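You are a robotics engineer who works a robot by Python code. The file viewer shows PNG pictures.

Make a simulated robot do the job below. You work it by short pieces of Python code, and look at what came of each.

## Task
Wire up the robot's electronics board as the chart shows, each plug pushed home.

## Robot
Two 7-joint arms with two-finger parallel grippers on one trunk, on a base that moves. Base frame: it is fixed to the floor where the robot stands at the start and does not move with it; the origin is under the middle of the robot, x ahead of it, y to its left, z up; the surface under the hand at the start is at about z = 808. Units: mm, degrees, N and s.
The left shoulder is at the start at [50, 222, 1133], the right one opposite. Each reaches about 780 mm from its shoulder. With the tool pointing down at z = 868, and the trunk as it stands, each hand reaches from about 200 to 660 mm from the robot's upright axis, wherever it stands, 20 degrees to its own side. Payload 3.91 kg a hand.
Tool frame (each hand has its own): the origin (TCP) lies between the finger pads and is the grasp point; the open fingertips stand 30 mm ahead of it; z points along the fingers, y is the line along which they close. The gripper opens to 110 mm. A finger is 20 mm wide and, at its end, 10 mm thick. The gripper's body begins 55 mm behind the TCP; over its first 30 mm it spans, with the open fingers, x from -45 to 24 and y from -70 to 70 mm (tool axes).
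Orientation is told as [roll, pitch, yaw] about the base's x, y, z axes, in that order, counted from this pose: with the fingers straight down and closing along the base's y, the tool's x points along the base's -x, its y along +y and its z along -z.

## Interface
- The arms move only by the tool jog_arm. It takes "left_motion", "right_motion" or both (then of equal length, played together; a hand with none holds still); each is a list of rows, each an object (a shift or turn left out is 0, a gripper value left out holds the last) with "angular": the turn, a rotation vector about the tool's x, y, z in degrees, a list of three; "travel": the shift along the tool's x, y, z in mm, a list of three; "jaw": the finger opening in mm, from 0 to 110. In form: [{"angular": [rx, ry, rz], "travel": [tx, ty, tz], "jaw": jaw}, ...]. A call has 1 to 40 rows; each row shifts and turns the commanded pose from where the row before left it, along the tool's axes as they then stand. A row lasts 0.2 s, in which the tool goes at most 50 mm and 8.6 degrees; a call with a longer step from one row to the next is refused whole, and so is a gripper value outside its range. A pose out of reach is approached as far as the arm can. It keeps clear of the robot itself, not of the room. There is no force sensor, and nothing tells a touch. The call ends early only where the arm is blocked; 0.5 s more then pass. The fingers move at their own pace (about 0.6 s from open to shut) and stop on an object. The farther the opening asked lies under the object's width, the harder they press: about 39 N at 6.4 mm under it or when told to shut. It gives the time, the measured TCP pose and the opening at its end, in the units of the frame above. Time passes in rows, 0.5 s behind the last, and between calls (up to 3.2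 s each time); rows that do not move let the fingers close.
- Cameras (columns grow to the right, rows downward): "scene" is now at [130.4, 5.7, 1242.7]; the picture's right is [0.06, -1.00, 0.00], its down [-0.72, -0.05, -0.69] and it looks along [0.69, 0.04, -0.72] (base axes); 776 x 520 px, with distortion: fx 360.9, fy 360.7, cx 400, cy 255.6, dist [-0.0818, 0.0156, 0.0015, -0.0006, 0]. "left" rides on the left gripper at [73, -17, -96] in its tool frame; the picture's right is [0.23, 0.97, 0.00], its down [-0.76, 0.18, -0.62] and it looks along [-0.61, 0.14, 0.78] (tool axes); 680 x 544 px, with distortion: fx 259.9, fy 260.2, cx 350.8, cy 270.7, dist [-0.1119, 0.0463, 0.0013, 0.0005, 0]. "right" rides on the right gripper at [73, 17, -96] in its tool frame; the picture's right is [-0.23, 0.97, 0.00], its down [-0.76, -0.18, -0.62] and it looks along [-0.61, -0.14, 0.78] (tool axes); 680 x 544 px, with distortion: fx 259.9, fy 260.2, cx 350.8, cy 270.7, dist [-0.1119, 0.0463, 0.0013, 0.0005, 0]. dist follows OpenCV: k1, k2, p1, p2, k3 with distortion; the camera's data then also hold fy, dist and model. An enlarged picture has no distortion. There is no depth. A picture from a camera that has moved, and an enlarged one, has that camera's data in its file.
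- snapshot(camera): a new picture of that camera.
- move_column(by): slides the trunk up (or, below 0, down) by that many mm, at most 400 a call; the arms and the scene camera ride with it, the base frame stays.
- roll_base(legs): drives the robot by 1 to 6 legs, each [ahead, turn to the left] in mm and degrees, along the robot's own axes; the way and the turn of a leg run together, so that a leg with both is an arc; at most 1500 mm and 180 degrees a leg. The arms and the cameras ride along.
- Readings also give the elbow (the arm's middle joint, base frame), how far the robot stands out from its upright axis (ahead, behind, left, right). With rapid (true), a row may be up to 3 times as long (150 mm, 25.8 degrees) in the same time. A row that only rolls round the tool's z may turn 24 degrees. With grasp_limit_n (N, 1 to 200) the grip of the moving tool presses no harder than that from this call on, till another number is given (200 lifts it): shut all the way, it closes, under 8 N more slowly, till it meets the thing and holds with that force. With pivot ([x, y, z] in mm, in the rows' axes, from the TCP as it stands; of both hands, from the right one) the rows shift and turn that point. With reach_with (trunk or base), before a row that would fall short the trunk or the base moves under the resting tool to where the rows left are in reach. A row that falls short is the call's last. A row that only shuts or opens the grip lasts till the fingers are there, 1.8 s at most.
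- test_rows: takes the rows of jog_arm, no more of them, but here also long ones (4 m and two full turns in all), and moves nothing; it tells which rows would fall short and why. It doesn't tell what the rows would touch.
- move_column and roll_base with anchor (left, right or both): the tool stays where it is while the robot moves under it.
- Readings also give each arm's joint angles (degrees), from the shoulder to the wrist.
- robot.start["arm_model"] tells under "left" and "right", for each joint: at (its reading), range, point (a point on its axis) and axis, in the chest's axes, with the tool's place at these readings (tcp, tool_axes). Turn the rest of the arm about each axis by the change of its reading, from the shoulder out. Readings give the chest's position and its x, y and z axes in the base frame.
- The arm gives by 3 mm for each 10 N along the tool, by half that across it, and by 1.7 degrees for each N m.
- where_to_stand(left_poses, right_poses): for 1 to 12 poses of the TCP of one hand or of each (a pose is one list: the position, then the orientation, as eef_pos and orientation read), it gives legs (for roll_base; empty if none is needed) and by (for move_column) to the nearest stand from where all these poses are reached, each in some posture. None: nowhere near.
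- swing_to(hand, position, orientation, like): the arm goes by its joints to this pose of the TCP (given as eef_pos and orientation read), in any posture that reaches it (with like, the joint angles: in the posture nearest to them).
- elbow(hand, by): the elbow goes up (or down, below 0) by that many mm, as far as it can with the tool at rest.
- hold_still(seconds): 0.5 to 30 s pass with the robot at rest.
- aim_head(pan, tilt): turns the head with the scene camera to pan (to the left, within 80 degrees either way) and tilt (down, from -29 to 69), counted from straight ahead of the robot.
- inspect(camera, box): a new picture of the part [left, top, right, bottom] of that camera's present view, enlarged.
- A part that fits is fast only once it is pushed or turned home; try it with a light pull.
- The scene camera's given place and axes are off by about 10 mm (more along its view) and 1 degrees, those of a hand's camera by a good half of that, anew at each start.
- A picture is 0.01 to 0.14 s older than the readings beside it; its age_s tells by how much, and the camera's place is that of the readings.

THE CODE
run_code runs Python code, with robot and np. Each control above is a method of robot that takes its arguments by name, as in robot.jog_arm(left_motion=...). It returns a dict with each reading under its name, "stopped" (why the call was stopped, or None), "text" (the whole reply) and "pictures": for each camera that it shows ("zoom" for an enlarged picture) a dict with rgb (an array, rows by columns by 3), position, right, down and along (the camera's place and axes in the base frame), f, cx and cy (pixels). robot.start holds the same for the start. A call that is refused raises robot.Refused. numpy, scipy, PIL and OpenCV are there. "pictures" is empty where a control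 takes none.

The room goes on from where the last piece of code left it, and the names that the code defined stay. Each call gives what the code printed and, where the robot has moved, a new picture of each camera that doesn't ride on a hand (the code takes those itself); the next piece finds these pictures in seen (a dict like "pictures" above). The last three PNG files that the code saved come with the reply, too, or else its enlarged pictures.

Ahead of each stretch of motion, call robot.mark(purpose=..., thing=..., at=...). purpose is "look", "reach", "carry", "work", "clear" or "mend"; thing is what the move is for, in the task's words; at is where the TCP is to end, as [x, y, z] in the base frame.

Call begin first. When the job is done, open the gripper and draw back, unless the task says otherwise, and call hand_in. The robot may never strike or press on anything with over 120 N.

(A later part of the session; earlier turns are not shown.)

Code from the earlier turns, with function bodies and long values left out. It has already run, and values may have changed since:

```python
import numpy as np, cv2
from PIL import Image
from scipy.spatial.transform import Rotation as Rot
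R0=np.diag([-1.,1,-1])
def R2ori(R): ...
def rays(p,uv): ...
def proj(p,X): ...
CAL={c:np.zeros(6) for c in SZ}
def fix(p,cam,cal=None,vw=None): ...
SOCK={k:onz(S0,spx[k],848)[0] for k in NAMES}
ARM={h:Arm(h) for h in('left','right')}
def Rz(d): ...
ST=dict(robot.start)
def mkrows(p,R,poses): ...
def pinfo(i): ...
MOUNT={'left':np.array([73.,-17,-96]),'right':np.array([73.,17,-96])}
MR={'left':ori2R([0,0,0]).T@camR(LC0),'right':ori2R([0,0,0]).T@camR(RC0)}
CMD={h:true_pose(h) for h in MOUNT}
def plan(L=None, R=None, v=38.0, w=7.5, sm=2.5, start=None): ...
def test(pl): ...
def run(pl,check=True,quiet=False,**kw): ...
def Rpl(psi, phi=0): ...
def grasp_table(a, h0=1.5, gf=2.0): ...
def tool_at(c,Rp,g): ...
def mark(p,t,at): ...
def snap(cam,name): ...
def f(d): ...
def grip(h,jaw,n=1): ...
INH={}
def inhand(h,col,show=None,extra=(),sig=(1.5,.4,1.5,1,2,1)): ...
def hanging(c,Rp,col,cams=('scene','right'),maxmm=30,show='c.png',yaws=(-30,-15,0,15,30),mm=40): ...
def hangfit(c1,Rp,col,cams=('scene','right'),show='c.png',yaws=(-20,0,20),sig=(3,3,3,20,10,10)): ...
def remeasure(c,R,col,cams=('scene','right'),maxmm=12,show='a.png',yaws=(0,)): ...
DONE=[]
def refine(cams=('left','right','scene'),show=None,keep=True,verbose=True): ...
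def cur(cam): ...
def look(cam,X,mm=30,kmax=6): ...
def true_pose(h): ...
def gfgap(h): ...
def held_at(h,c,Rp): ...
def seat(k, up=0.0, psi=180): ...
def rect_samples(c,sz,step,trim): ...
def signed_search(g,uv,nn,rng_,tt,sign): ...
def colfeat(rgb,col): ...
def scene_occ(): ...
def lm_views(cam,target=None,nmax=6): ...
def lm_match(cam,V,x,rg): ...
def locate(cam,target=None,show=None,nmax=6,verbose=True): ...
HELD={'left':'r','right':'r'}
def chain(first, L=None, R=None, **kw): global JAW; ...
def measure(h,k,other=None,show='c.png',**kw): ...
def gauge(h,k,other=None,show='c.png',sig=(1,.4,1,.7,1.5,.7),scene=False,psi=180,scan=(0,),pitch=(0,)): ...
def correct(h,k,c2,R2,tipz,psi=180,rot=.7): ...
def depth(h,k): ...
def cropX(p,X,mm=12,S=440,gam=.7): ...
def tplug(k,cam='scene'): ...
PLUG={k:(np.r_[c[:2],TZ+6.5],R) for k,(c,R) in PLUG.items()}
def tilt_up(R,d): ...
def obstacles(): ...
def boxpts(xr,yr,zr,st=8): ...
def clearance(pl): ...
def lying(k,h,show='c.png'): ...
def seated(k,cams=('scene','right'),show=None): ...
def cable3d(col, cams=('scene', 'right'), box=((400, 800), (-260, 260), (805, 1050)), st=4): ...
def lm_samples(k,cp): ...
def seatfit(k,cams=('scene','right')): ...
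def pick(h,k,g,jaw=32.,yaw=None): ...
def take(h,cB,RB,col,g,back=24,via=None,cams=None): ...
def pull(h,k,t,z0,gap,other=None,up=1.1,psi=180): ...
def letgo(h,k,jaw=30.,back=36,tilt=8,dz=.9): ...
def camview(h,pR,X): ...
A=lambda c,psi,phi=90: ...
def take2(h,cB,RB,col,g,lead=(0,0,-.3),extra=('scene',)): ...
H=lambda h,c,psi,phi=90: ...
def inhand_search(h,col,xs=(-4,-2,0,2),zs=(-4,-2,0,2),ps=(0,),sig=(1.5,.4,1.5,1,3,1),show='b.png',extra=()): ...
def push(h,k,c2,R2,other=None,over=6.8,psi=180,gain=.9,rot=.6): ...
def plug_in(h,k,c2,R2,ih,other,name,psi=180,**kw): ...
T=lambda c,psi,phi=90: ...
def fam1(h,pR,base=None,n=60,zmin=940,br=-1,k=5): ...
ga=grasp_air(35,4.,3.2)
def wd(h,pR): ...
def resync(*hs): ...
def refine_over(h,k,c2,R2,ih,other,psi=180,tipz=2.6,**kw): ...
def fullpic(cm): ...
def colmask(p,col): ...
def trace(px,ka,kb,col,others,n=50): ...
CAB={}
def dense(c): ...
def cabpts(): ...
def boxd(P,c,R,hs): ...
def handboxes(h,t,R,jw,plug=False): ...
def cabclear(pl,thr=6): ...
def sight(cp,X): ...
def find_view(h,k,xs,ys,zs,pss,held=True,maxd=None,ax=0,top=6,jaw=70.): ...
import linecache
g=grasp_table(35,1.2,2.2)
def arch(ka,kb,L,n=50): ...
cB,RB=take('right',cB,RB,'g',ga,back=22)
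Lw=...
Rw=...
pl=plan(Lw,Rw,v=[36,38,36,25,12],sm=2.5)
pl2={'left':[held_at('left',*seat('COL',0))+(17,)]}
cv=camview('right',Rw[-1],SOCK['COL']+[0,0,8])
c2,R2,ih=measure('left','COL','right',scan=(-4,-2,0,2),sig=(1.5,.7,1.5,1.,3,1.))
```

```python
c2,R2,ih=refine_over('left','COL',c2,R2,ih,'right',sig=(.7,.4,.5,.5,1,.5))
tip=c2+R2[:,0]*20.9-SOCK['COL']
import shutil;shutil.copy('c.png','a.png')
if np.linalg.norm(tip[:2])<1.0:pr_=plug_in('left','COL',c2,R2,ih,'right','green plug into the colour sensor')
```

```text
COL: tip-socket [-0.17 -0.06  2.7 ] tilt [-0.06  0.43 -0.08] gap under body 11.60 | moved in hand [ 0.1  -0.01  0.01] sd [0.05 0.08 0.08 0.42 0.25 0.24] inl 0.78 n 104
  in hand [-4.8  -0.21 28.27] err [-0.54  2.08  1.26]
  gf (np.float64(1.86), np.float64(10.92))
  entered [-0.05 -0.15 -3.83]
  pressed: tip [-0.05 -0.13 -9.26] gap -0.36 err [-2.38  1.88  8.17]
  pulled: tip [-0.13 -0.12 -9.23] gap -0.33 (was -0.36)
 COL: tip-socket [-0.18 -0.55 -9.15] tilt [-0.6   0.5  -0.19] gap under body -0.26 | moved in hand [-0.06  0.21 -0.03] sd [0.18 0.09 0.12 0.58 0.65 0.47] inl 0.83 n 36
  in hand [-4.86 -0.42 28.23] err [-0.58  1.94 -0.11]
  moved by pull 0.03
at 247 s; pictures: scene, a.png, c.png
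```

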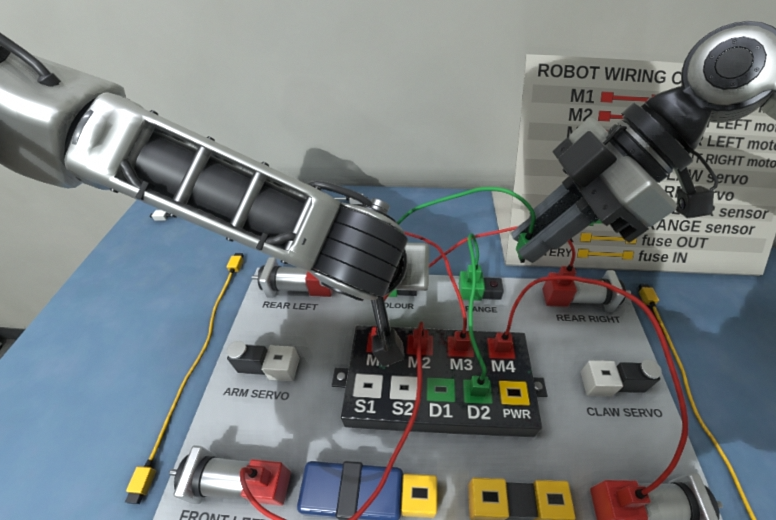

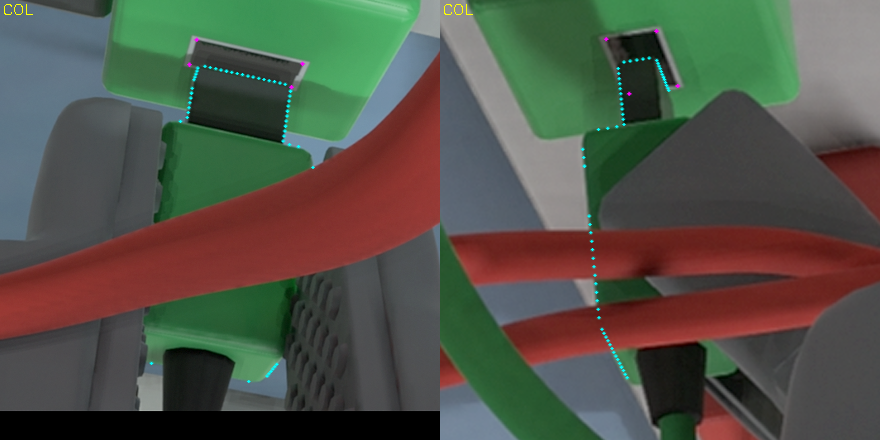

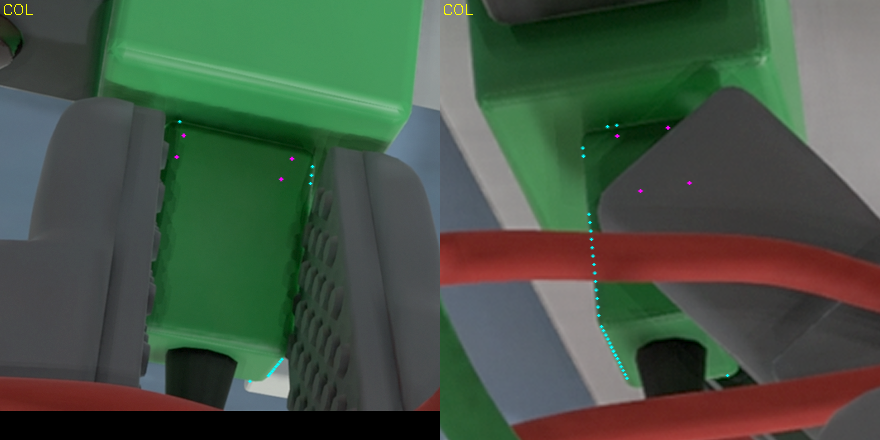

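```python
print(ARM['left'].P if hasattr(ARM['left'],'P') else None)
print([ (j['range']) for j in robot.start['arm_model']['left']['joints']] if 'joints' in robot.start['arm_model']['left'] else robot.start['arm_model']['left'])
print({k:v for k,v in ST.items() if k not in('text','pictures')})
PLUG['w10']=(np.array([855.5,527,807.]),Rz(90.3));PLUG['w20']=(np.array([795.,492.5,807.]),Rz(92.6))
for k in['w20','w21','w10','w11']:
    pg,Rg=tool_at(*PLUG[k],g);print(k,robot.where_to_stand(left_poses=[[float(v) for v in list(pg)+list(R2ori(Rg))]])['text'])
```

```text
[[ 50.  157.8   0. ]
 [ 50.  222.2   0. ]
 [ 49.6 299.3  45.2]
 [ 67.3 475.3 156.9]
 [149.  429.3 167. ]
 [300.6 305.3 163.2]
 [300.6 305.3 108.2]]
{'at': [0.48, 120.39, 21.04, 124.0, 126.66, -88.88, 39.27], 'range': [[-66.0, 170.0], [-23.0, 147.0], [-147.0, 147.0], [2.0, 144.0], [-164.0, 164.0], [-115.0, 115.0], [-172.0, 172.0]], 'point': [[50.0, 157.8, 0.0], [50.0, 222.2, 0.0], [49.6, 299.3, 45.2], [67.3, 475.3, 156.9], [149.0, 429.3, 167.0], [300.6, 305.3, 163.2], [300.6, 305.3, 108.2]], 'axis': [[0.0, -1.0, 0.0], [1.0, 0.0, 0.0084], [0.0043, -0.8626, -0.5058], [0.3659, 0.4721, -0.802], [-0.774, 0.6329, 0.0195], [-0.6331, -0.7741, 0.0], [-0.0001, 0.0, 1.0]], 'slides': [False, False, False, False, False, False, False], 'tcp': [300.6, 305.3, -26.8], 'tool_axes': [[-1.0, 0.0, -0.0001], [0.0, 1.0, 0.0], [0.0001, 0.0, -1.0]]}
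{'stopped': None, 'time': 246.6, 'left_eef_pos': [625.5, 56.1, 868.4], 'left_orientation': [-0.8, -35.9, 0.5], 'left_finger_gap': 15.8, 'left_joint angles': [97.5, 21.1, -120.0, 115.9, 45.7, -70.0, 110.8], 'left_elbow': [514.2, 311.7, 1156.7], 'right_eef_pos': [599.8, -114.5, 974.2], 'right_orientation': [0.9, -35.5, 96.9], 'right_finger_gap': 16.0, 'right_joint angles': [104.7, 50.3, -109.0, 105.7, 126.3, -57.2, -55.0], 'right_elbow': [429.3, -439.7, 1174.4], 'trunk travel left (down, up)': [-375.0, 108.0], 'robot x, y, heading': [180.9, 3.2, -0.2], 'stands out': [487.0, 293.0, 379.0, 508.0], 'chest position': [179.4, -1.4, 1130.1], 'chest axes': [[1.0, -0.0015, -0.0002], [0.0015, 1.0, 0.0], [0.0002, 0.0, 1.0]], 'head pan, tilt': [3.6, 46.4], 'arm_model': {'left': {'at': [0.48, 120.39, 21.04, 124.0, 126.66, -88.88, 39.27], 'range': [[-66.0, 170.0], [-23.0, 147.0], [-147.0, 147.0], [2.0, 144.0], [-164.0, 164.0], [-115.0, 115.0], [-172.0, 172.0]], 'point': [[50.0, 157.8, 0.0], [50.0, 222.2, 0.0], [49.6, 299.3, 45.2], [67.3, 475.3, 156.9], [149.0, 429.3, 167.0], [300.6, 305.3, 163.2], [300.6, 305.3, 108.2]], 'axis': [[0.0, -1.0, 0.0], [1.0, 0.0, 0.0084], [0.0043, -0.8626, -0.5058], [0.3659, 0.4721, -0.802], [-0.774, 0.6329, 0.0195], [-0.6331, -0.7741, 0.0], [-0.0001, 0.0, 1.0]], 'slides': [False, False, False, False, False, False, False], 'tcp': [300.6, 305.3, -26.8], 'tool_axes': [[-1.0, 0.0, -0.0001], [0.0, 1.0, 0.0], [0.0001, 0.0, -1.0]]}, 'right': {'at': [101.21, 15.13, -78.71, 92.77, -78.19, 103.44, -99.9], 'range': [[-66.0, 170.0], [-23.0, 147.0], [-147.0, 147.0], [2.0, 144.0], [-164.0, 164.0], [-115.0, 115.0], [-172.0, 172.0]], 'point': [[50.0, -157.8, 0.0], [50.0, -222.2, 0.0], [134.5, -245.5, 16.8], [336.1, -281.0, 60.7], [370.6, -197.0, 86.1], [403.3, -9.3, 131.6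], [403.3, -9.3, 76.6]], 'axis': [[0.0, -1.0, 0.0], [0.1944, 0.0, -0.9809], [0.9469, -0.261, 0.1877], [-0.2408, -0.189, 0.952], [0.1671, 0.9581, 0.2325], [-0.9851, 0.1718, 0.0], [0.0, 0.0, -1.0]], 'slides': [False, False, False, False, False, False, False], 'tcp': [403.3, -9.3, -58.4], 'tool_axes': [[-1.0, -0.0001, 0.0], [-0.0001, 1.0, 0.0], [0.0, 0.0, -1.0]]}}, "left joints allow a turn about the tool's z of": [310.0, -140.0], "right joints allow a turn about the tool's z of": [250.0, -120.0]}
w20 legs: [[0.0, -71.6], [-237.2, 0.0], [0.0, 11.6]]
by: -200.0
w21 legs: [[0.0, -63.4], [-167.7, 0.0], [0.0, 3.4]]
by: -200.0
w10 legs: [[0.0, -71.6], [-237.2, 0.0], [0.0, 11.6]]
by: -200.0
w11 legs: [[0.0, -71.6], [-237.2, 0.0], [0.0, 11.6]]
by: -200.0
at 247 s; pictures: scene
```

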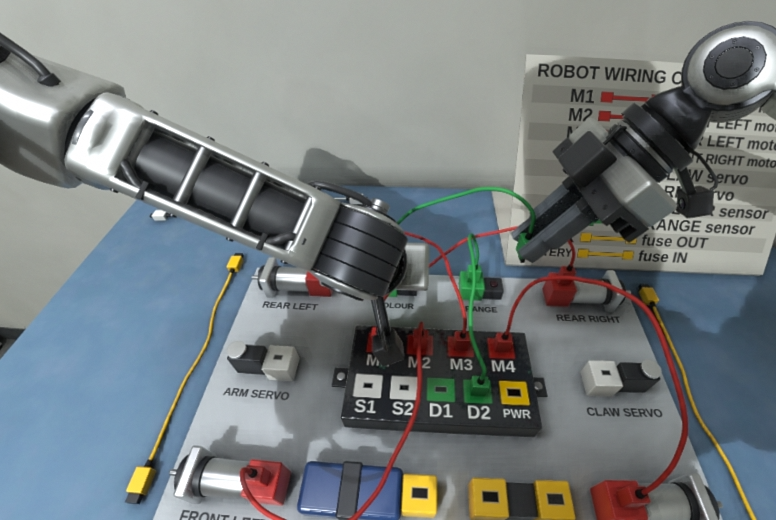

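```python
locate('scene',verbose=False);locate('right',verbose=False);print(INH['right'][0])
ih,i=inhand('right','g','a.png',extra=('scene',),sig=(1.5,.5,1.5,1,2,1));print(ih[0],pinfo(i))
find_view('left','D1',range(470,620,20),range(120,260,25),(915,940,965),range(70,125,15),held=False,top=6,jaw=50.)
```

```text
[ 1.88 -0.16 25.15]
[ 2.14 -0.06 24.82] x[-0.12 -0.09  0.4   0.12  0.63 -0.02] sd[0.04 0.04 0.06 0.44 0.23 0.15] inl 0.73 n 139
   ([610, 245, 915], 70, 20, 'elev 17 az -112 dist 429', array([307., 263.]))
   ([590, 245, 915], 70, 26, 'elev 17 az -109 dist 423', array([319., 264.]))
   ([570, 245, 915], 70, 31, 'elev 18 az -106 dist 417', array([331., 265.]))
   ([550, 245, 915], 70, 37, 'elev 18 az -103 dist 412', array([343., 266.]))
   ([610, 245, 915], 100, 37, 'elev 18 az -103 dist 409', array([205., 233.]))
   ([530, 245, 915], 70, 42, 'elev 18 az -101 dist 408', array([356., 267.]))
at 247 s; pictures: a.png
```

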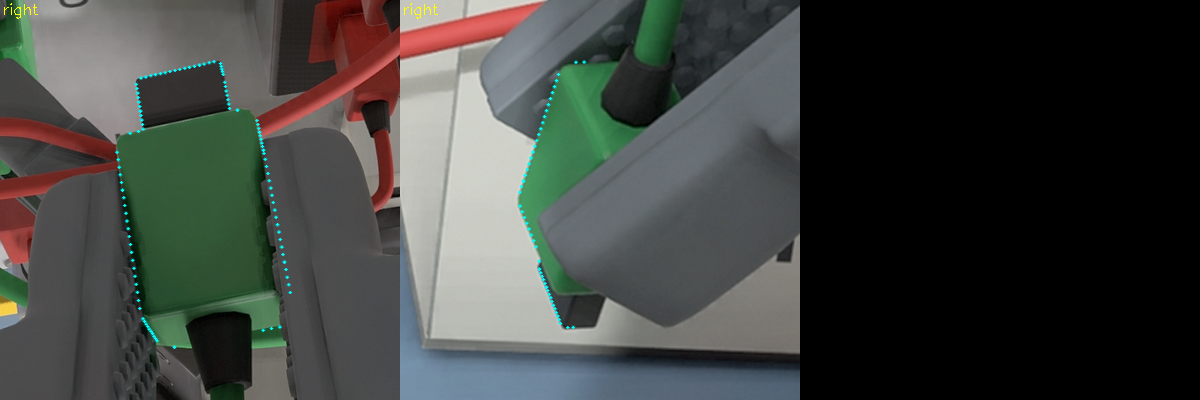

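```python
INH['right']=(.5*(ih[0]+INH['right'][0]),ih[1])
t,R=CMD['left'];t=t-[0,0,1.2];op=[(t,R,25.),(t,R,25.)];bk=(t-R[:,2]*32+[0,2,14],tilt_up(R,4),25.)
Lw=[bk,tool_at([600,80,960],Rpl(165,86),ga)+(32.,),tool_at([565,150,960],Rpl(115,88),ga)+(50.,),tool_at([545,180,935],Rpl(88,90),ga)+(60.,)]
Rw=[None,H('right',[592,-80,985],268,75),H('right',[535,-32,980],225,72),H('right',[482,-20,935],184,86),held_at('right',*seat('D1',32)),held_at('right',*seat('D1',12.8))]
HELD.pop('left',None)
pl=chain({'left':op},Lw,Rw,v=[22,32,32,32,22,12],sm=2.5);clearance(pl);cabclear(pl,10);print(test(pl))
pl2={'right':[held_at('right',*seat('D1',0))+(17,)]};cabclear(pl2);clearance(pl2)
print(camview('left',Lw[-1],SOCK['D1']+[0,0,8]),[round(wd('right',w)) for w in Rw[1:]])
```

```text
clear right 26 {'finger': (13.1, 26, [484, -37, 862]), 'body': (64.7, 26, [447, -60, 926]), 'cam': (58.8, 26, [350, -4, 898])}
 clear left 26 {'finger': (1.6, 1, [636, 71, 838]), 'body': (46.4, 1, [561, 55, 916]), 'cam': (19.1, 2, [519, 15, 880])}
 cables right 26 {('finger', 'M2'): (2.4, 24, [469, 6, 917]), ('finger', 'D2'): (7.0, 22, [501, -48, 908]), ('rail', 'M2'): (2.0, 26, [433, 9, 913])}
 cables left 26 {('finger', 'M1'): (-3.2, 1, [593, 31, 898]), ('rail', 'M1'): (1.8, 2, [585, 39, 894]), ('cam', 'M2'): (4.1, 4, [486, 7, 915])}
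every row is in reach
 cables right 1 {('finger', 'M2'): (3.0, 1, [455, 6, 917]), ('rail', 'M2'): (-8.4, 1, [434, 9, 913])}
 clear right 1 {'finger': (4.5, 1, [483, -37, 843]), 'body': (54.3, 1, [454, -60, 918]), 'cam': (46.5, 1, [350, -4, 885])}
('uv', array([292., 227.]), 'blocked', True, 'elev 24 az -99 dist 353', 'cam', array([535., 301., 990.])) [374, 308, 242, 254, 260]
at 247 s; pictures: scene
```

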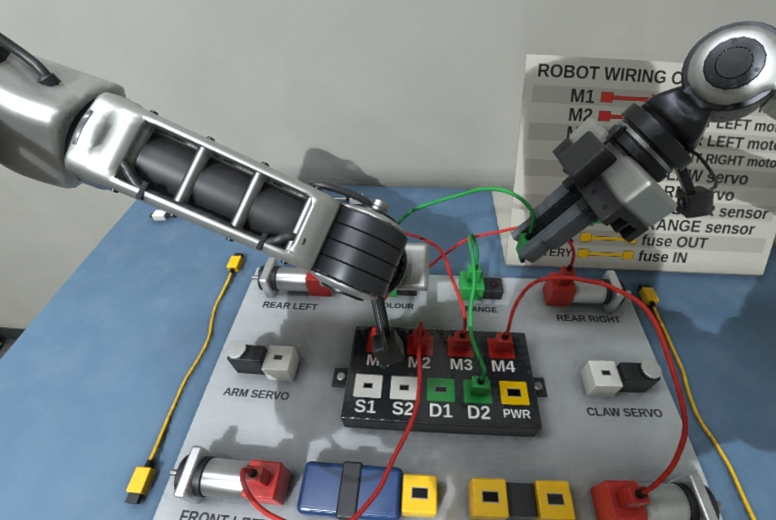

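```python
Lw=[bk,tool_at([600,80,960],Rpl(165,86),ga)+(32.,),tool_at([565,150,960],Rpl(115,88),ga)+(50.,),tool_at([535,180,935],Rpl(80,90),ga)+(60.,)]
print(camview('left',Lw[-1],SOCK['D1']+[0,0,8]))
Rw=[None,H('right',[592,-80,985],268,75),H('right',[535,-32,980],225,72),H('right',[484,-20,935],184,81),held_at('right',*seat('D1',32)),held_at('right',*seat('D1',12.8))]
pl=chain({'left':op},Lw,Rw,v=[22,32,32,32,22,12],sm=2.5);DONE.append('COL')
mark('carry','green plug to D1',Rw[-1][0]);run(pl)
c2,R2,ih=measure('right','D1','left',scan=(-2,0,2),sig=(1.,.7,1.,1.,2,1.));snap('right','a.png');snap('left','b.png');
```

```text
('uv', array([321., 234.]), 'blocked', False, 'elev 24 az -100 dist 354', 'cam', array([542., 301., 990.]))
rows 26 t 252.1 chest z 1132.9
 right: cmd [473.89 -18.63 884.9 ] err [ 0.55 -0.11  0.42] rot [-0.07 -0.11 -0.38] eef-err [ 0.01 -1.17  1.4 ] gap 15.9 q [ 118   -9 -128  136   57  -71  152] elb [ 495 -162 1257]
 left: cmd [537.26 192.82 956.51] err [-0.05 -0.33  3.21] rot [ 0.25 -0.01  0.1 ] eef-err [-0.76  1.18  2.19] gap 59.6 q [ 108   70 -115  118  123  -62  -64] elb [ 348  495 1161]
 D1: tip-socket [ 0.45 -0.88  5.04] tilt [0.1  0.21 0.43] gap under body 13.94 | moved in hand [ 0.09 -0.01 -0.04] sd [0.05 0.11 0.09 0.47 0.33 0.37] inl 0.86 n 114
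  in hand [ 2.02 -0.1  25.09] err [ 0.47 -0.86  1.23]
at 252 s; pictures: scene, c.png, a.png, b.png
```

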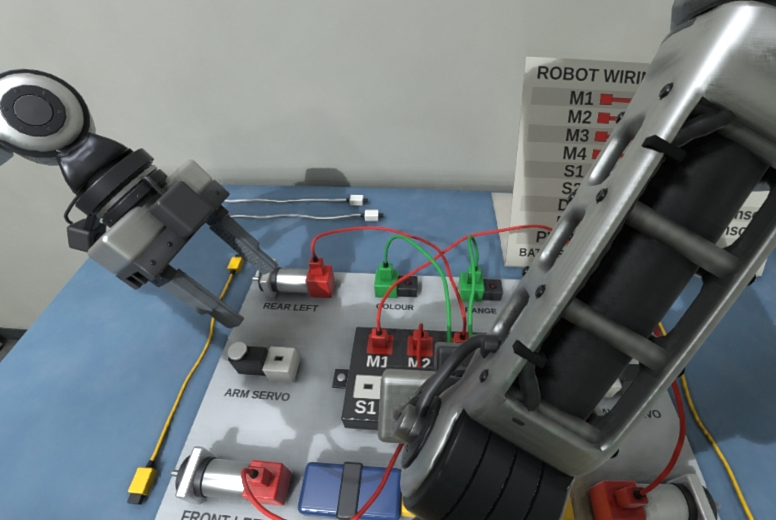

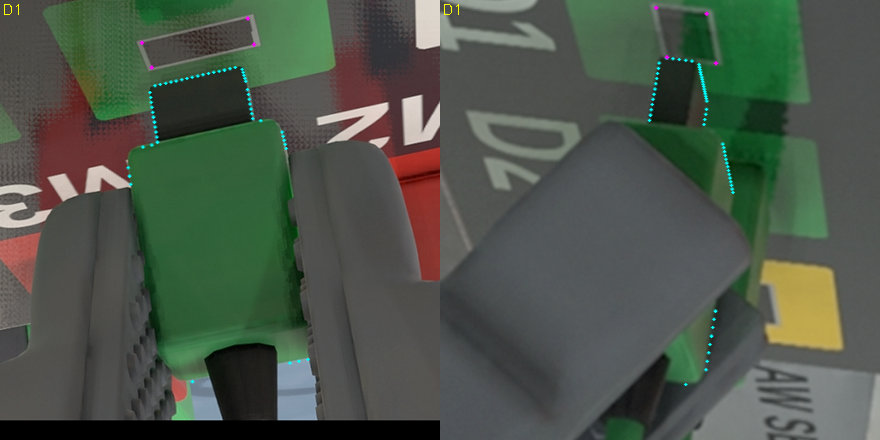

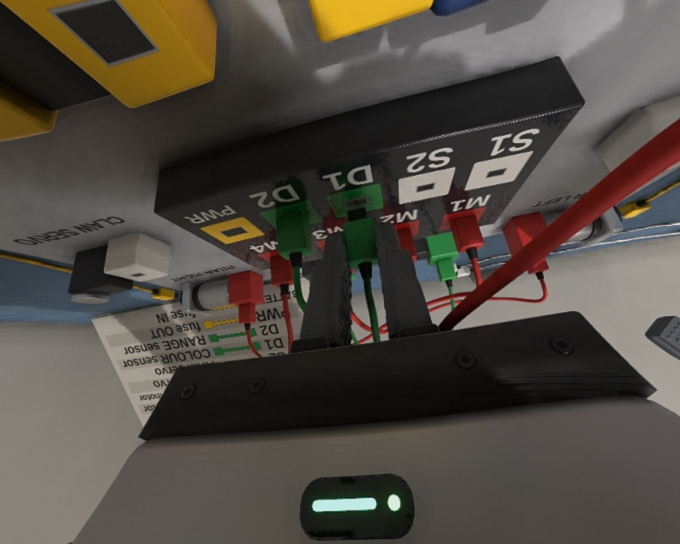

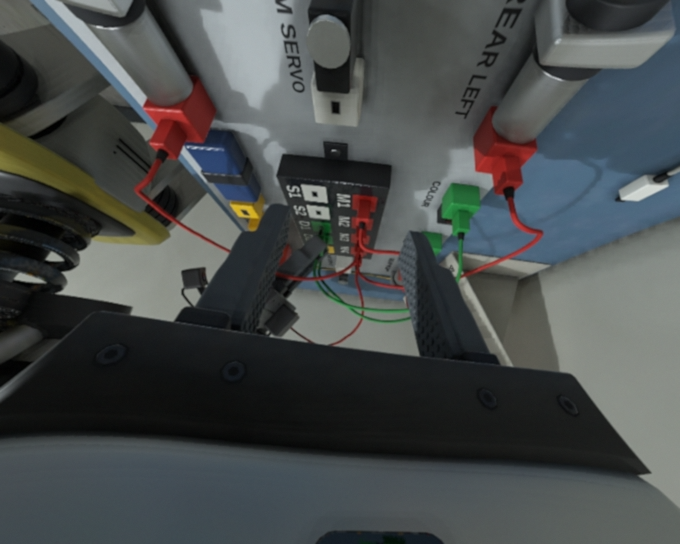

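```python
pr_=plug_in('right','D1',c2,R2,ih,'left','green plug into D1')
```

```text
gf (np.float64(3.4), np.float64(3.7))
  entered [ 0.13  0.23 -4.31]
  pressed: tip [ 0.2   0.27 -9.18] gap -0.28 err [-0.58 -0.41  8.34]
  pulled: tip [ 0.12  0.26 -9.12] gap -0.22 (was -0.28)
 D1: tip-socket [ 0.07  0.46 -9.38] tilt [0.24 0.52 0.41] gap under body -0.48 | moved in hand [ 0.26 -0.12  0.01] sd [0.08 0.11 0.1  0.63 0.7  0.53] inl 0.91 n 33
  in hand [ 2.18  0.02 25.3 ] err [ 0.78 -0.53 -0.1 ]
  moved by pull 0.05
at 256 s; pictures: scene, c.png
```

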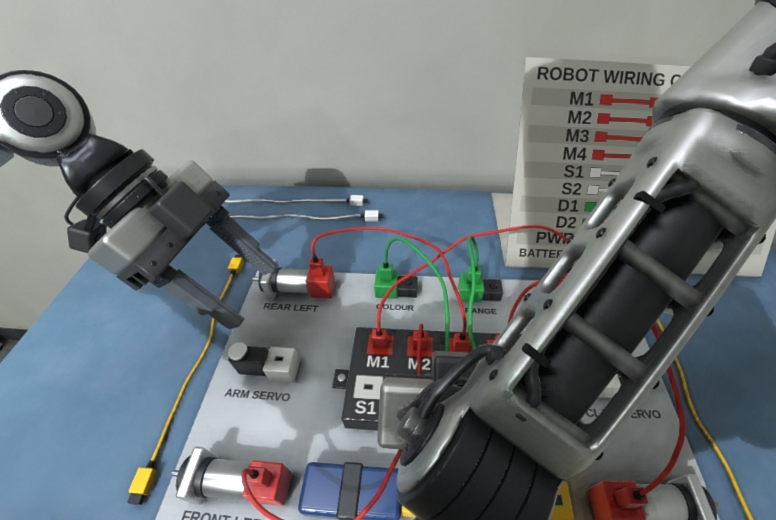

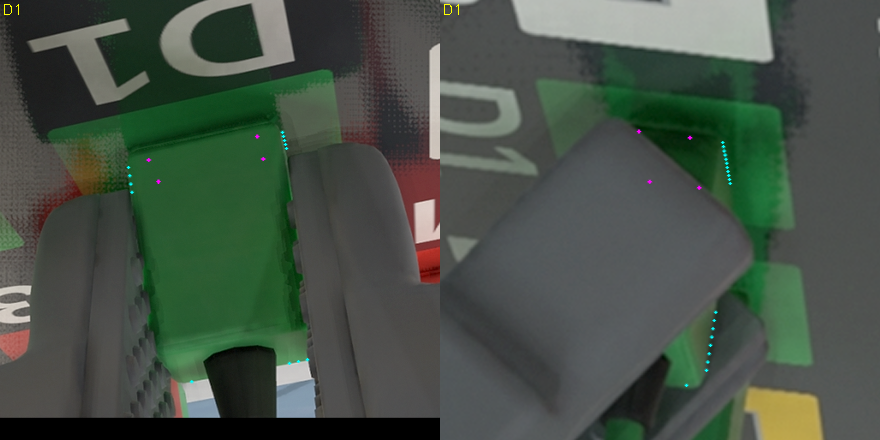

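```python
ks=sorted([k for k in linecache.cache if k.startswith('code')],key=lambda k:int(k[4:]))
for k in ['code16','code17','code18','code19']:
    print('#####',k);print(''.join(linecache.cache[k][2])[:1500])
locate('left',verbose=False);Lp=fullpic('left')
im=Lp['rgb'].copy()
bx,by=180.5,0
for z,col in((800,(255,0,0)),(700,(0,255,0)),(900,(0,255,255)),(1000,(255,0,255))):
    for r in(100,):
        for a in np.arange(0,360,6):
            X=np.array([bx+r*np.cos(np.radians(a)),by+r*np.sin(np.radians(a)),z]);u=proj(Lp,X)[0]
            if (X-Lp['position'])@Lp['along']>50:cv2.circle(im,(int(u[0]),int(u[1])),1,col,-1)
Image.fromarray(cv2.resize(im[:380,:340],None,fx=3,fy=3,interpolation=cv2.INTER_CUBIC)).save('a.png')
```

```text
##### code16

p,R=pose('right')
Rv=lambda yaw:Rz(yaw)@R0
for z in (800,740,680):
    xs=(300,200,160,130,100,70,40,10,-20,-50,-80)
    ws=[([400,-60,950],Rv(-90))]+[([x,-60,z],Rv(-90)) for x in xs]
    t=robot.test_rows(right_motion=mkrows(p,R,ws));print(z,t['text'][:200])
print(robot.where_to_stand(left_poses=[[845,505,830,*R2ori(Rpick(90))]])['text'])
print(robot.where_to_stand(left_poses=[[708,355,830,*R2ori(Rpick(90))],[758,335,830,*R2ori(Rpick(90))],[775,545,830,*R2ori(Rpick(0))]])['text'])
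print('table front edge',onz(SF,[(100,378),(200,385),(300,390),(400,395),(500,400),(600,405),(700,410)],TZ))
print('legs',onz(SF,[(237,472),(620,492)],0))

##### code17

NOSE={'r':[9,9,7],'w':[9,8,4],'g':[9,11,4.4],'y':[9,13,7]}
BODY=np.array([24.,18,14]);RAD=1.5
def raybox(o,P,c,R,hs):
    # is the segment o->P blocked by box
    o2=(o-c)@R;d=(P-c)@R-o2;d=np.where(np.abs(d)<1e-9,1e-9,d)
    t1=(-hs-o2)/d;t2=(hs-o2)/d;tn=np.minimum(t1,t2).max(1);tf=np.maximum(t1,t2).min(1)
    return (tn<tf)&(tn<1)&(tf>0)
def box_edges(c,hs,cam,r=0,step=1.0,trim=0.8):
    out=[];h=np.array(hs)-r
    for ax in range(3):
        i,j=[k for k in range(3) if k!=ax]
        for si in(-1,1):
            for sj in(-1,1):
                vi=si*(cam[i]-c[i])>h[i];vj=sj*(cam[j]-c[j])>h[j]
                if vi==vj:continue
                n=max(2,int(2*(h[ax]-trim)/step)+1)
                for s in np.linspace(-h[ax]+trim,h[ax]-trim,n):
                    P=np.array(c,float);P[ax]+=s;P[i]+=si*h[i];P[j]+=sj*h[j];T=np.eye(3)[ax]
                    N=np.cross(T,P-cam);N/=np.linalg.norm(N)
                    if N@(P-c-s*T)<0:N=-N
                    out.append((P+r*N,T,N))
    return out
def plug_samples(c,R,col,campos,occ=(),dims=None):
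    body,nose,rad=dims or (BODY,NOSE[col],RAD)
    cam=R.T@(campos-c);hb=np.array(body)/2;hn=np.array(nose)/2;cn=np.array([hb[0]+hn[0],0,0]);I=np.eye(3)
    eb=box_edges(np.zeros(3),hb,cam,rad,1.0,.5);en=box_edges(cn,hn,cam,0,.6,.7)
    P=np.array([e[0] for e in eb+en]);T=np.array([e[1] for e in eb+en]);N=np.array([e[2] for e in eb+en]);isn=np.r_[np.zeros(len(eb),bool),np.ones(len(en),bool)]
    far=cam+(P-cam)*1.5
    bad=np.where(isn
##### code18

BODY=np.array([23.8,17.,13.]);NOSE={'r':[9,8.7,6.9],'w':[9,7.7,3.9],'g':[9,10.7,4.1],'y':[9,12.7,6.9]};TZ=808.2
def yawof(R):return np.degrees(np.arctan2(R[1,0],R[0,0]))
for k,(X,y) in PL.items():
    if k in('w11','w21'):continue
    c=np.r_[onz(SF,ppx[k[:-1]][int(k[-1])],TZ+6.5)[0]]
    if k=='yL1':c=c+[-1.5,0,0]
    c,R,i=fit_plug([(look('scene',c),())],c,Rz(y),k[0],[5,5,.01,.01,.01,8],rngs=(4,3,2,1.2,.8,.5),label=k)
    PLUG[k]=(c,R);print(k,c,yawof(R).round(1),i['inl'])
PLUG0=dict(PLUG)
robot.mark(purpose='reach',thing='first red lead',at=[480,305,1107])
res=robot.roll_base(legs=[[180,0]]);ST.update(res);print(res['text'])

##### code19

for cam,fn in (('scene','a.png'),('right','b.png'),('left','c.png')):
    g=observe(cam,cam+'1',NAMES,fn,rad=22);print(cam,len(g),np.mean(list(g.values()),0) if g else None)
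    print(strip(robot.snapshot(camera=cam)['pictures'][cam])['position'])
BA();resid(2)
at 256 s; pictures: a.png
```

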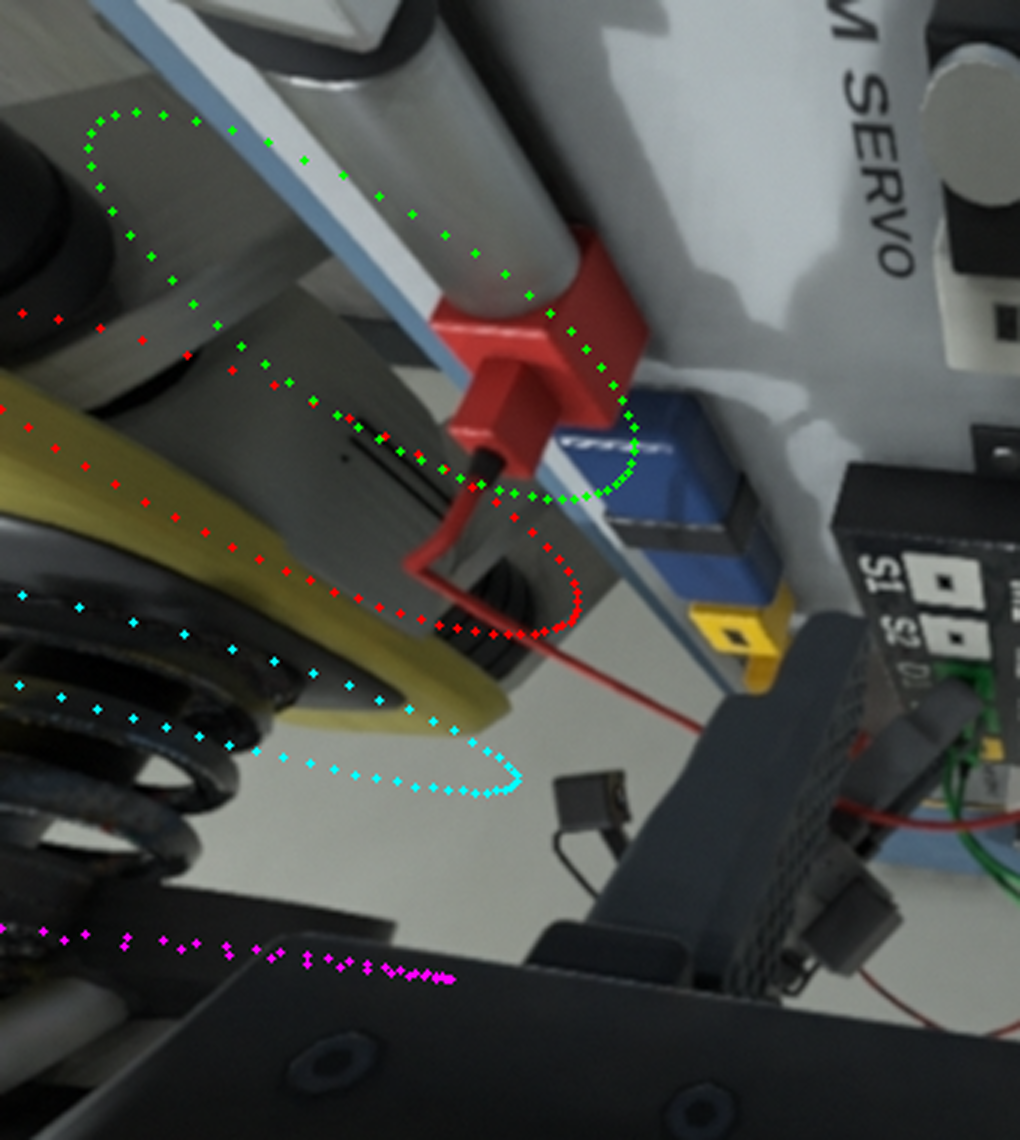

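```python
t,R=tool_at([590,-70,1045],Rpl(303,88),ga);Rp_=dict(fullpic('right'));Rc=R@MR['right'];Rp_['position']=t+R@MOUNT['right']+Rc@CAL['right'][:3];Rp_['right'],Rp_['down'],Rp_['along']=(Rc@Rot.from_rotvec(np.radians(CAL['right'][3:])).as_matrix()).T
def mir(o,d):return o*[1,-1,1],d*[1,-1,1]
def x2(o1,d1,o2,d2):
    s=np.linalg.lstsq(np.c_[d1,-d2],o2-o1,rcond=None)[0];return (o1+s[0]*d1).round(),(o2+s[1]*d2).round()
o1,d1=mir(Rp_['position'],rays(Rp_,[(482,206)])[0]);print('plate tip',x2(o1,d1,Lp['position'],rays(Lp,[(170,237)])[0]))
p0,R0_=CMD['left']
import re
for z in(800,):
  for y in(0,60,100,140,180,220,260):
    xs=np.arange(400,180,-10.);Rv_=Rz(180)@R0@Rz(0)
    out=[]
    for Rv_ in(Rz(180)@R0,):
        ws=[([520,max(y,120),950],Rz(90)@R0),([480,y,z],Rv_)]+[([x,y,z],Rv_) for x in xs]
        tx=robot.test_rows(left_motion=mkrows(p0,R0_,ws))['text'];print(z,y,tx[:230])
```

```text
plate tip (array([ 198., -116.,  841.]), array([ 197., -116.,  843.]))
800 0 left hand would fall short: row 1, 2, 3, 4, 5, 6, 7, 8, 9, 10, 11, 12, 13, 14, 15, 16, 17, 18, 19, 20, 21, 22, 23, 24 (row 1: joint 7 at its end (1 is at the shoulder); short by 8.0 mm and 19.0 degrees; no clear posture reaches th
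800 60 left hand would fall short: row 1, 2, 3, 4, 5, 6, 7, 8, 9, 10, 11, 12, 13, 14, 15, 16, 17, 18, 19, 20, 21, 22, 23, 24 (row 1: joint 7 at its end (1 is at the shoulder); short by 8.0 mm and 19.0 degrees; no clear posture reaches th
800 100 left hand would fall short: row 1, 2, 9, 10, 11, 12, 13, 14, 15, 16, 17, 18, 19, 20, 21, 22, 23, 24 (row 1: joint 7 at its end (1 is at the shoulder); short by 8.0 mm and 19.0 degrees; no clear posture reaches the last pose from h
800 140 left hand would fall short: row 1, 2, 6, 7, 8, 9, 10, 11, 12, 13, 14, 15, 16, 17, 18, 19, 20, 21, 22, 23, 24 (row 1: joint 7 at its end (1 is at the shoulder); short by 7.0 mm and 22.0 degrees; no clear posture reaches the last po
800 180 left hand would fall short: row 1, 2, 4, 5, 6, 7, 8, 9, 10, 11, 12, 13, 14, 15, 16, 17, 18, 19, 20, 21, 22, 23, 24 (row 1: joint 7 at its end (1 is at the shoulder); short by 3.0 mm and 28.0 degrees; no clear posture reaches the l
800 220 left hand would fall short: row 1, 2, 4, 5, 6, 7, 8, 9, 10, 11, 12, 13, 14, 15, 16, 17, 18, 19, 20, 21, 22, 23, 24 (row 1: joint 7 at its end (1 is at the shoulder); short by 6.0 mm and 35.0 degrees; the last pose is in reach with
800 260 left hand would fall short: row 1, 2, 4, 5, 6, 7, 8, 9, 10, 11, 12, 13, 14, 15, 16, 17, 18, 19, 20, 21, 22, 23, 24 (row 1: joint 7 at its end (1 is at the shoulder); short by 17.0 mm and 42.0 degrees; the last pose is in reach wit
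at 256 s; pictures: scene
```

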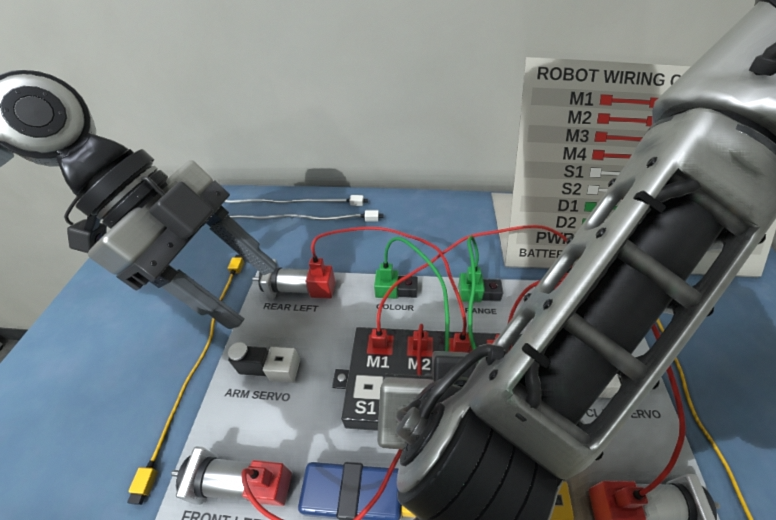

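```python
z1=robot.inspect(camera='left',box=[0,0,340,272])['pictures']['zoom'];im=(255*(z1['rgb']/255.)**.55).astype(np.uint8);Image.fromarray(cv2.resize(im,None,fx=1.6,fy=1.6,interpolation=cv2.INTER_CUBIC)).save('a.png');Z1=fix(z1,'left',None,cur('left'))
for a,b in(((177,200),(487,165)),((160,222),(500,185)),((207,195),(468,150))):
    o1,d1=mir(Rp_['position'],rays(Rp_,[b])[0]);print(a,b,x2(o1,d1,Lp['position'],rays(Lp,[a])[0]))
print(robot.start.keys())
Image.fromarray(robot.start['pictures']['scene']['rgb']).save('b.png')
```

```text
(177, 200) (487, 165) (array([242., -49., 801.]), array([241., -49., 803.]))
(160, 222) (500, 185) (array([227., -49., 843.]), array([226., -49., 844.]))
(207, 195) (468, 150) (array([299., -37., 792.]), array([297., -37., 795.]))
dict_keys(['stopped', 'text', 'time', 'left_eef_pos', 'left_orientation', 'left_finger_gap', 'left_joint angles', 'left_elbow', 'right_eef_pos', 'right_orientation', 'right_finger_gap', 'right_joint angles', 'right_elbow', 'trunk travel left (down, up)', 'robot x, y, heading', 'stands out', 'chest position', 'chest axes', 'head pan, tilt', 'pictures', 'arm_model'])
at 256 s; pictures: a.png, b.png
```

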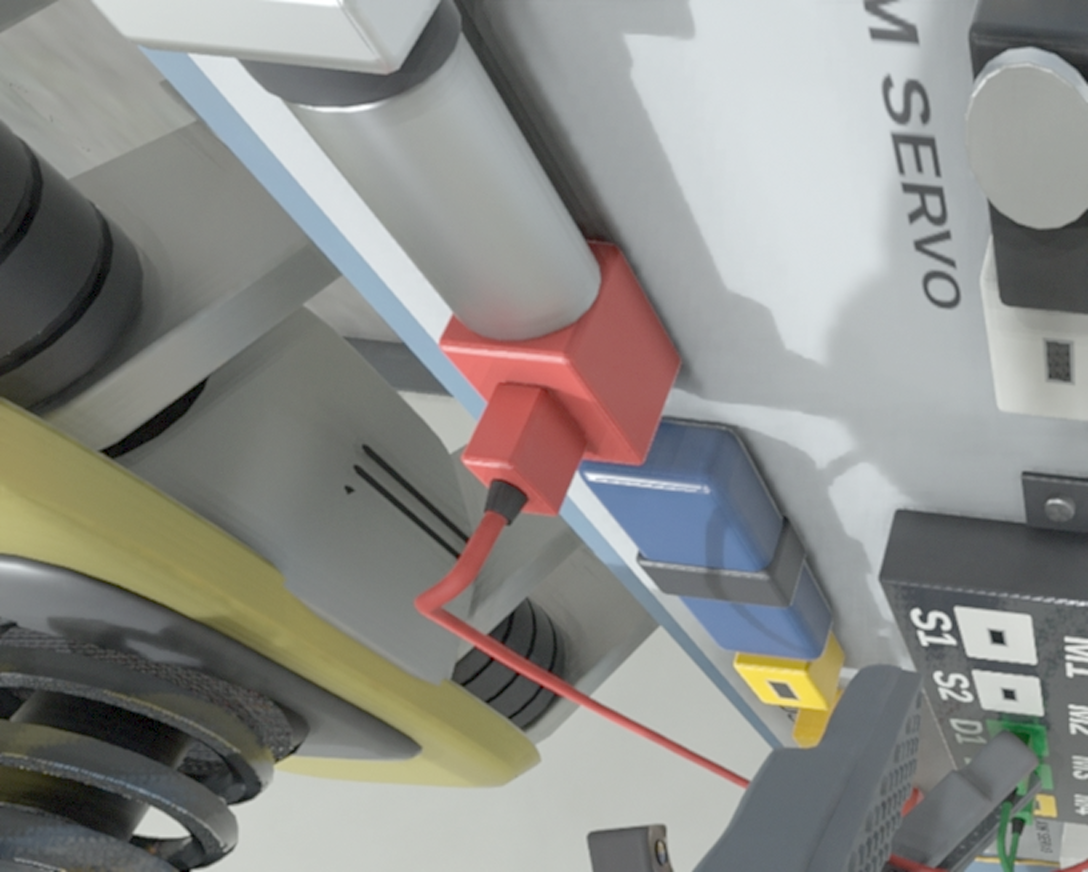

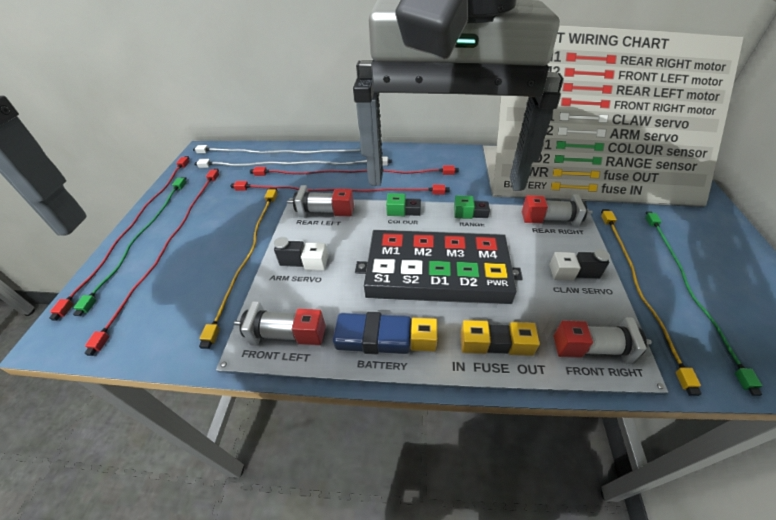

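```python
CAB['D1']=arch('D1','COL',263)
op,bk=letgo('right','D1',jaw=26.,dz=1.2,back=38,tilt=5)
Rw=[(bk[0]+[0,-2,8],)+bk[1:],tool_at([478,-28,975],Rpl(195,78),ga)+(34.,),tool_at([535,-105,1075],Rpl(283,88),ga)+(50.,)]
pl=chain({'right':op},None,Rw,v=[22,32,38],sm=2.5);clearance(pl);cabclear(pl,10);print(test(pl))
mark('clear','green plug in D1',Rw[-1][0]);run(pl)
locate('right',verbose=False);snap('right','a.png')
z2=robot.inspect(camera='right',box=[400,0,680,224])['pictures']['zoom'];im=(255*(z2['rgb']/255.)**.55).astype(np.uint8);Image.fromarray(cv2.resize(im,None,fx=1.6,fy=1.6,interpolation=cv2.INTER_CUBIC)).save('b.png');Z2=fix(z2,'right',None,cur('right'))
```

```text
clear right 22 {'finger': (3.3, 1, [483, -40, 842]), 'body': (53.7, 2, [453, -59, 917]), 'cam': (45.1, 2, [350, -3, 883])}
 cables right 22 {('finger', 'M2'): (-2.3, 2, [452, 7, 917]), ('rail', 'M2'): (-9.2, 2, [433, 9, 913]), ('finger', 'D2'): (9.6, 5, [487, -55, 886])}
every row is in reach
rows 22 t 260.8 chest z 1132.5
 right: cmd [ 537.76 -116.94 1096.95] err [-2.48  1.17  0.85] rot [-0.06 -0.15 -0.32] eef-err [-0.96  0.04  1.95] gap 49.2 q [108  55 -87 114 129 -77 -42] elb [ 408 -455 1193]
at 261 s; pictures: scene, a.png, b.png
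```

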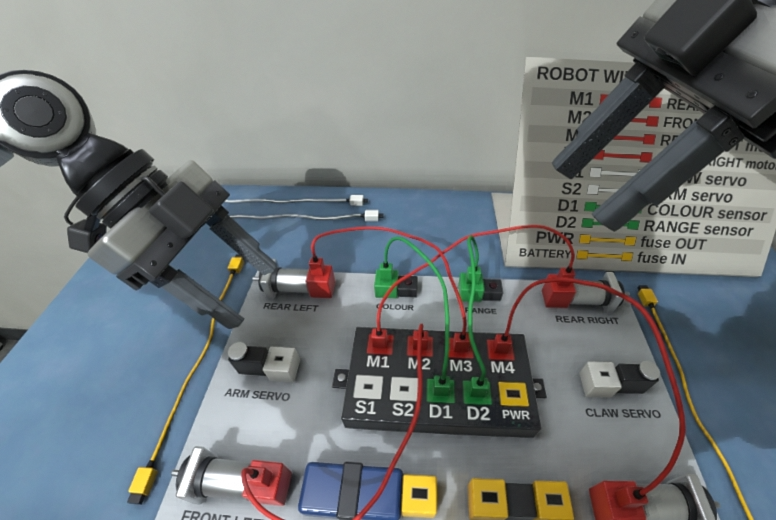

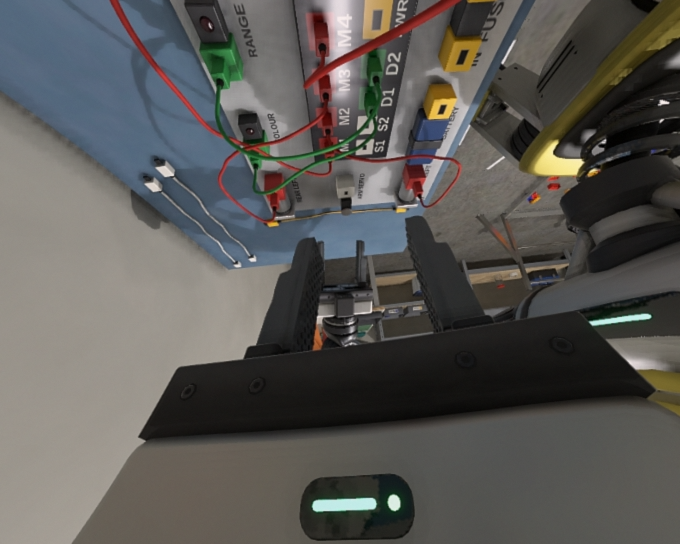

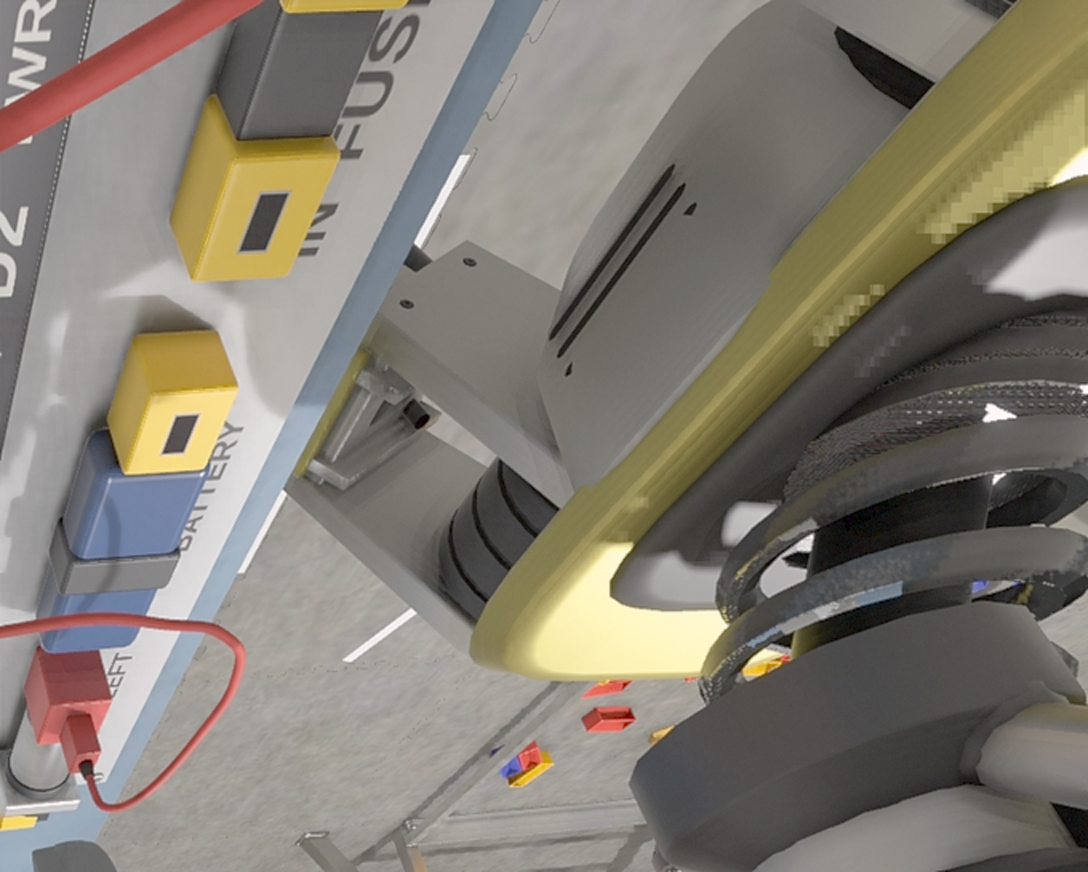

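```python
def zr(Z,u):
    u=np.array(u)/1.6;d=Z['along']+Z['right']*(u[0]-Z['cx'])/Z['f']+Z['down']*(u[1]-Z['cy'])/Z['f'];return Z['position'],d/np.linalg.norm(d)
for a,b in(((349,490),(569,369)),((357,467),(560,355)),((366,448),(553,335))):print('grille',x2(*zr(Z1,a),*zr(Z2,b)))
print('plate tip',x2(*mir(*zr(Z1,(538,760))),*zr(Z2,(472,655))))
print('hip rim',x2(*mir(*zr(Z1,(565,660))),*zr(Z2,(440,570))))
def line(Za,ua,Zb,ub,m):
    o,d1=zr(Za,ua[0]);_,d2=zr(Za,ua[1])
    if m:o,d1=mir(o,d1);d2=d2*[1,-1,1]
    n=np.cross(d1,d2);out=[]
    for u in ub:
        o2,d=zr(Zb,u);out.append((o2+d*((o-o2)@n)/(d@n)).round())
    return out
print('outer plate top edge',line(Z1,[(540,738),(660,628)],Z2,[(470,650),(285,490)],True))
print('inner plate, outer top edge',line(Z1,[(35,410),(305,240)],Z2,[(560,510),(365,345)],False))
print('table edge',[ (o+d*(800-o[2])/d[2]).round() for o,d in [zr(Z2,(540,10)),zr(Z2,(300,460)),zr(Z2,(130,790)),zr(Z1,(140,50)),zr(Z1,(760,745))]])
for y in(100,130,160,190):print(y,[(o+d*(y-o[1])/d[1]).round() for o,d in [zr(Z2,(470,650)),zr(Z2,(285,490)),zr(Z2,(440,570))]])
```

```text
grille (array([194.,  28., 782.]), array([194.,  28., 782.]))
grille (array([193.,  29., 771.]), array([192.,  29., 772.]))
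grille (array([192.,  28., 760.]), array([192.,  28., 761.]))
plate tip (array([178., 137., 833.]), array([178., 137., 834.]))
hip rim (array([146., 167., 748.]), array([145., 167., 749.]))
outer plate top edge [array([155., 160., 812.]), array([229., 153., 696.])]
inner plate, outer top edge [array([156.,  86., 796.]), array([218.,  83., 683.])]
table edge [array([306., -91., 800.]), array([306.,  47., 800.]), array([301., 284., 800.]), array([307., 189., 800.]), array([ 302., -151.,  800.])]
100 [array([215., 100., 861.]), array([273., 100., 756.]), array([213., 100., 813.])]
130 [array([185., 130., 836.]), array([248., 130., 722.]), array([182., 130., 784.])]
160 [array([154., 160., 811.]), array([223., 160., 688.]), array([152., 160., 755.])]
190 [array([124., 190., 787.]), array([198., 190., 654.]), array([121., 190., 726.])]
at 261 s; pictures: none, as the robot has not moved
```

```python
print('plate front',x2(*zr(Z1,(277,572)),*zr(Z2,(578,490))),x2(*zr(Z1,(443,680)),*zr(Z2,(775,272))))
def base_now():
    a=np.array(ST['chest axes']);return (ST['chest position'][0],ST['chest position'][1],float(np.degrees(np.arctan2(a[0][1],a[0][0]))),ST['chest position'][2])
def wd(h,pR,base=None):
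    b=base or base_now();return np.linalg.norm(pR[0]-190*pR[1][:,2]-(np.array([b[0],b[1],b[3]])+Rz(b[2])@ARM[h].P[1]))
locate('scene',verbose=False);locate('left',verbose=False)
CAB['D1']=trace([(446,365),(448,335),(447,305),(438,272),(422,248),(403,238),(390,241)],'D1','COL','g',['right'],zmax=975)
g=grasp_table(35,1.2,1.0)
for off in(14,18,22):
    pg,Rg=tool_at(PLUG['w20'][0],Rz(92.6-off),g)
    Lw=[tool_at([630,290,960],Rpl(80,58),ga)+(45.,),(pg+[-30,-30,75],Rpl(90-off,10)@g[1],38.),(pg+[0,0,22],Rg,38.)]
    pl=plan(Lw,None,v=[38,38,25],sm=3);print(off,round(wd('left',(pg,Rg))),test({'left':pl['left']+[(pg,Rg,38.)]}))
    fam1('left',(pg,Rg))
clearance(pl);cabclear(pl,20)
```

```text
plate front (array([199.,  41., 834.]), array([199.,  41., 834.])) (array([198., -40., 833.]), array([198., -40., 834.]))
D1 COL length 255
[[488, -19, 872], [497, -21, 885], [508, -22, 897], [521, -21, 907], [534, -21, 915], [551, -19, 919], [571, -16, 919], [596, -10, 915], [621, -1, 910], [633, 13, 917], [640, 31, 920], [646, 49, 907], [647, 56, 879]]
14 574 every row is in reach
    l m30 [  54    8   10   32  -57  -69 -100] elb [300 265 975]
    l m30 [ 57  19 -34  32 -17 -76 -90] elb [297 310 990]
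    l m30 [ 58  21 -45  32  -8 -77 -87] elb [298 317 997]
    l m30 [ 61  23 -55  32   1 -77 -85] elb [ 300  323 1005]
    l m3 [  82   20 -144   32   76  -64  -67] elb [ 330  311 1079]
18 564 every row is in reach
    l m32 [  49    9    7   40  -52  -69 -106] elb [286 269 956]
    l m38 [ 53  23 -35  40 -15 -77 -93] elb [283 326 977]
    l m37 [ 56  26 -48  40  -4 -78 -88] elb [285 338 990]
    l m38 [ 66  30 -82  40  22 -76 -78] elb [ 296  354 1028]
    l m7 [  85   24 -140   40   68  -63  -64] elb [ 325  330 1091]
22 554 every row is in reach
    l m35 [  45   12    1   47  -43  -69 -109] elb [272 283 942]
    l m39 [ 50  26 -37  47 -11 -76 -95] elb [270 341 971]
    l m38 [ 53  28 -46  47  -4 -77 -91] elb [273 351 982]
    l m39 [ 62  33 -72  47  15 -76 -82] elb [ 282  368 1015]
    l m33 [  78   32 -114   47   44  -69  -69] elb [ 304  366 1071]
 clear left 17 {'finger': (25.1, 17, [767, 501, 825]), 'body': (47.1, 17, [733, 382, 847]), 'cam': (106.0, 17, [789, 465, 964])}
 cables left 17 {}
at 261 s; pictures: scene, 6495_zoom.png, 6496_zoom.png, 6497_zoom.png
```

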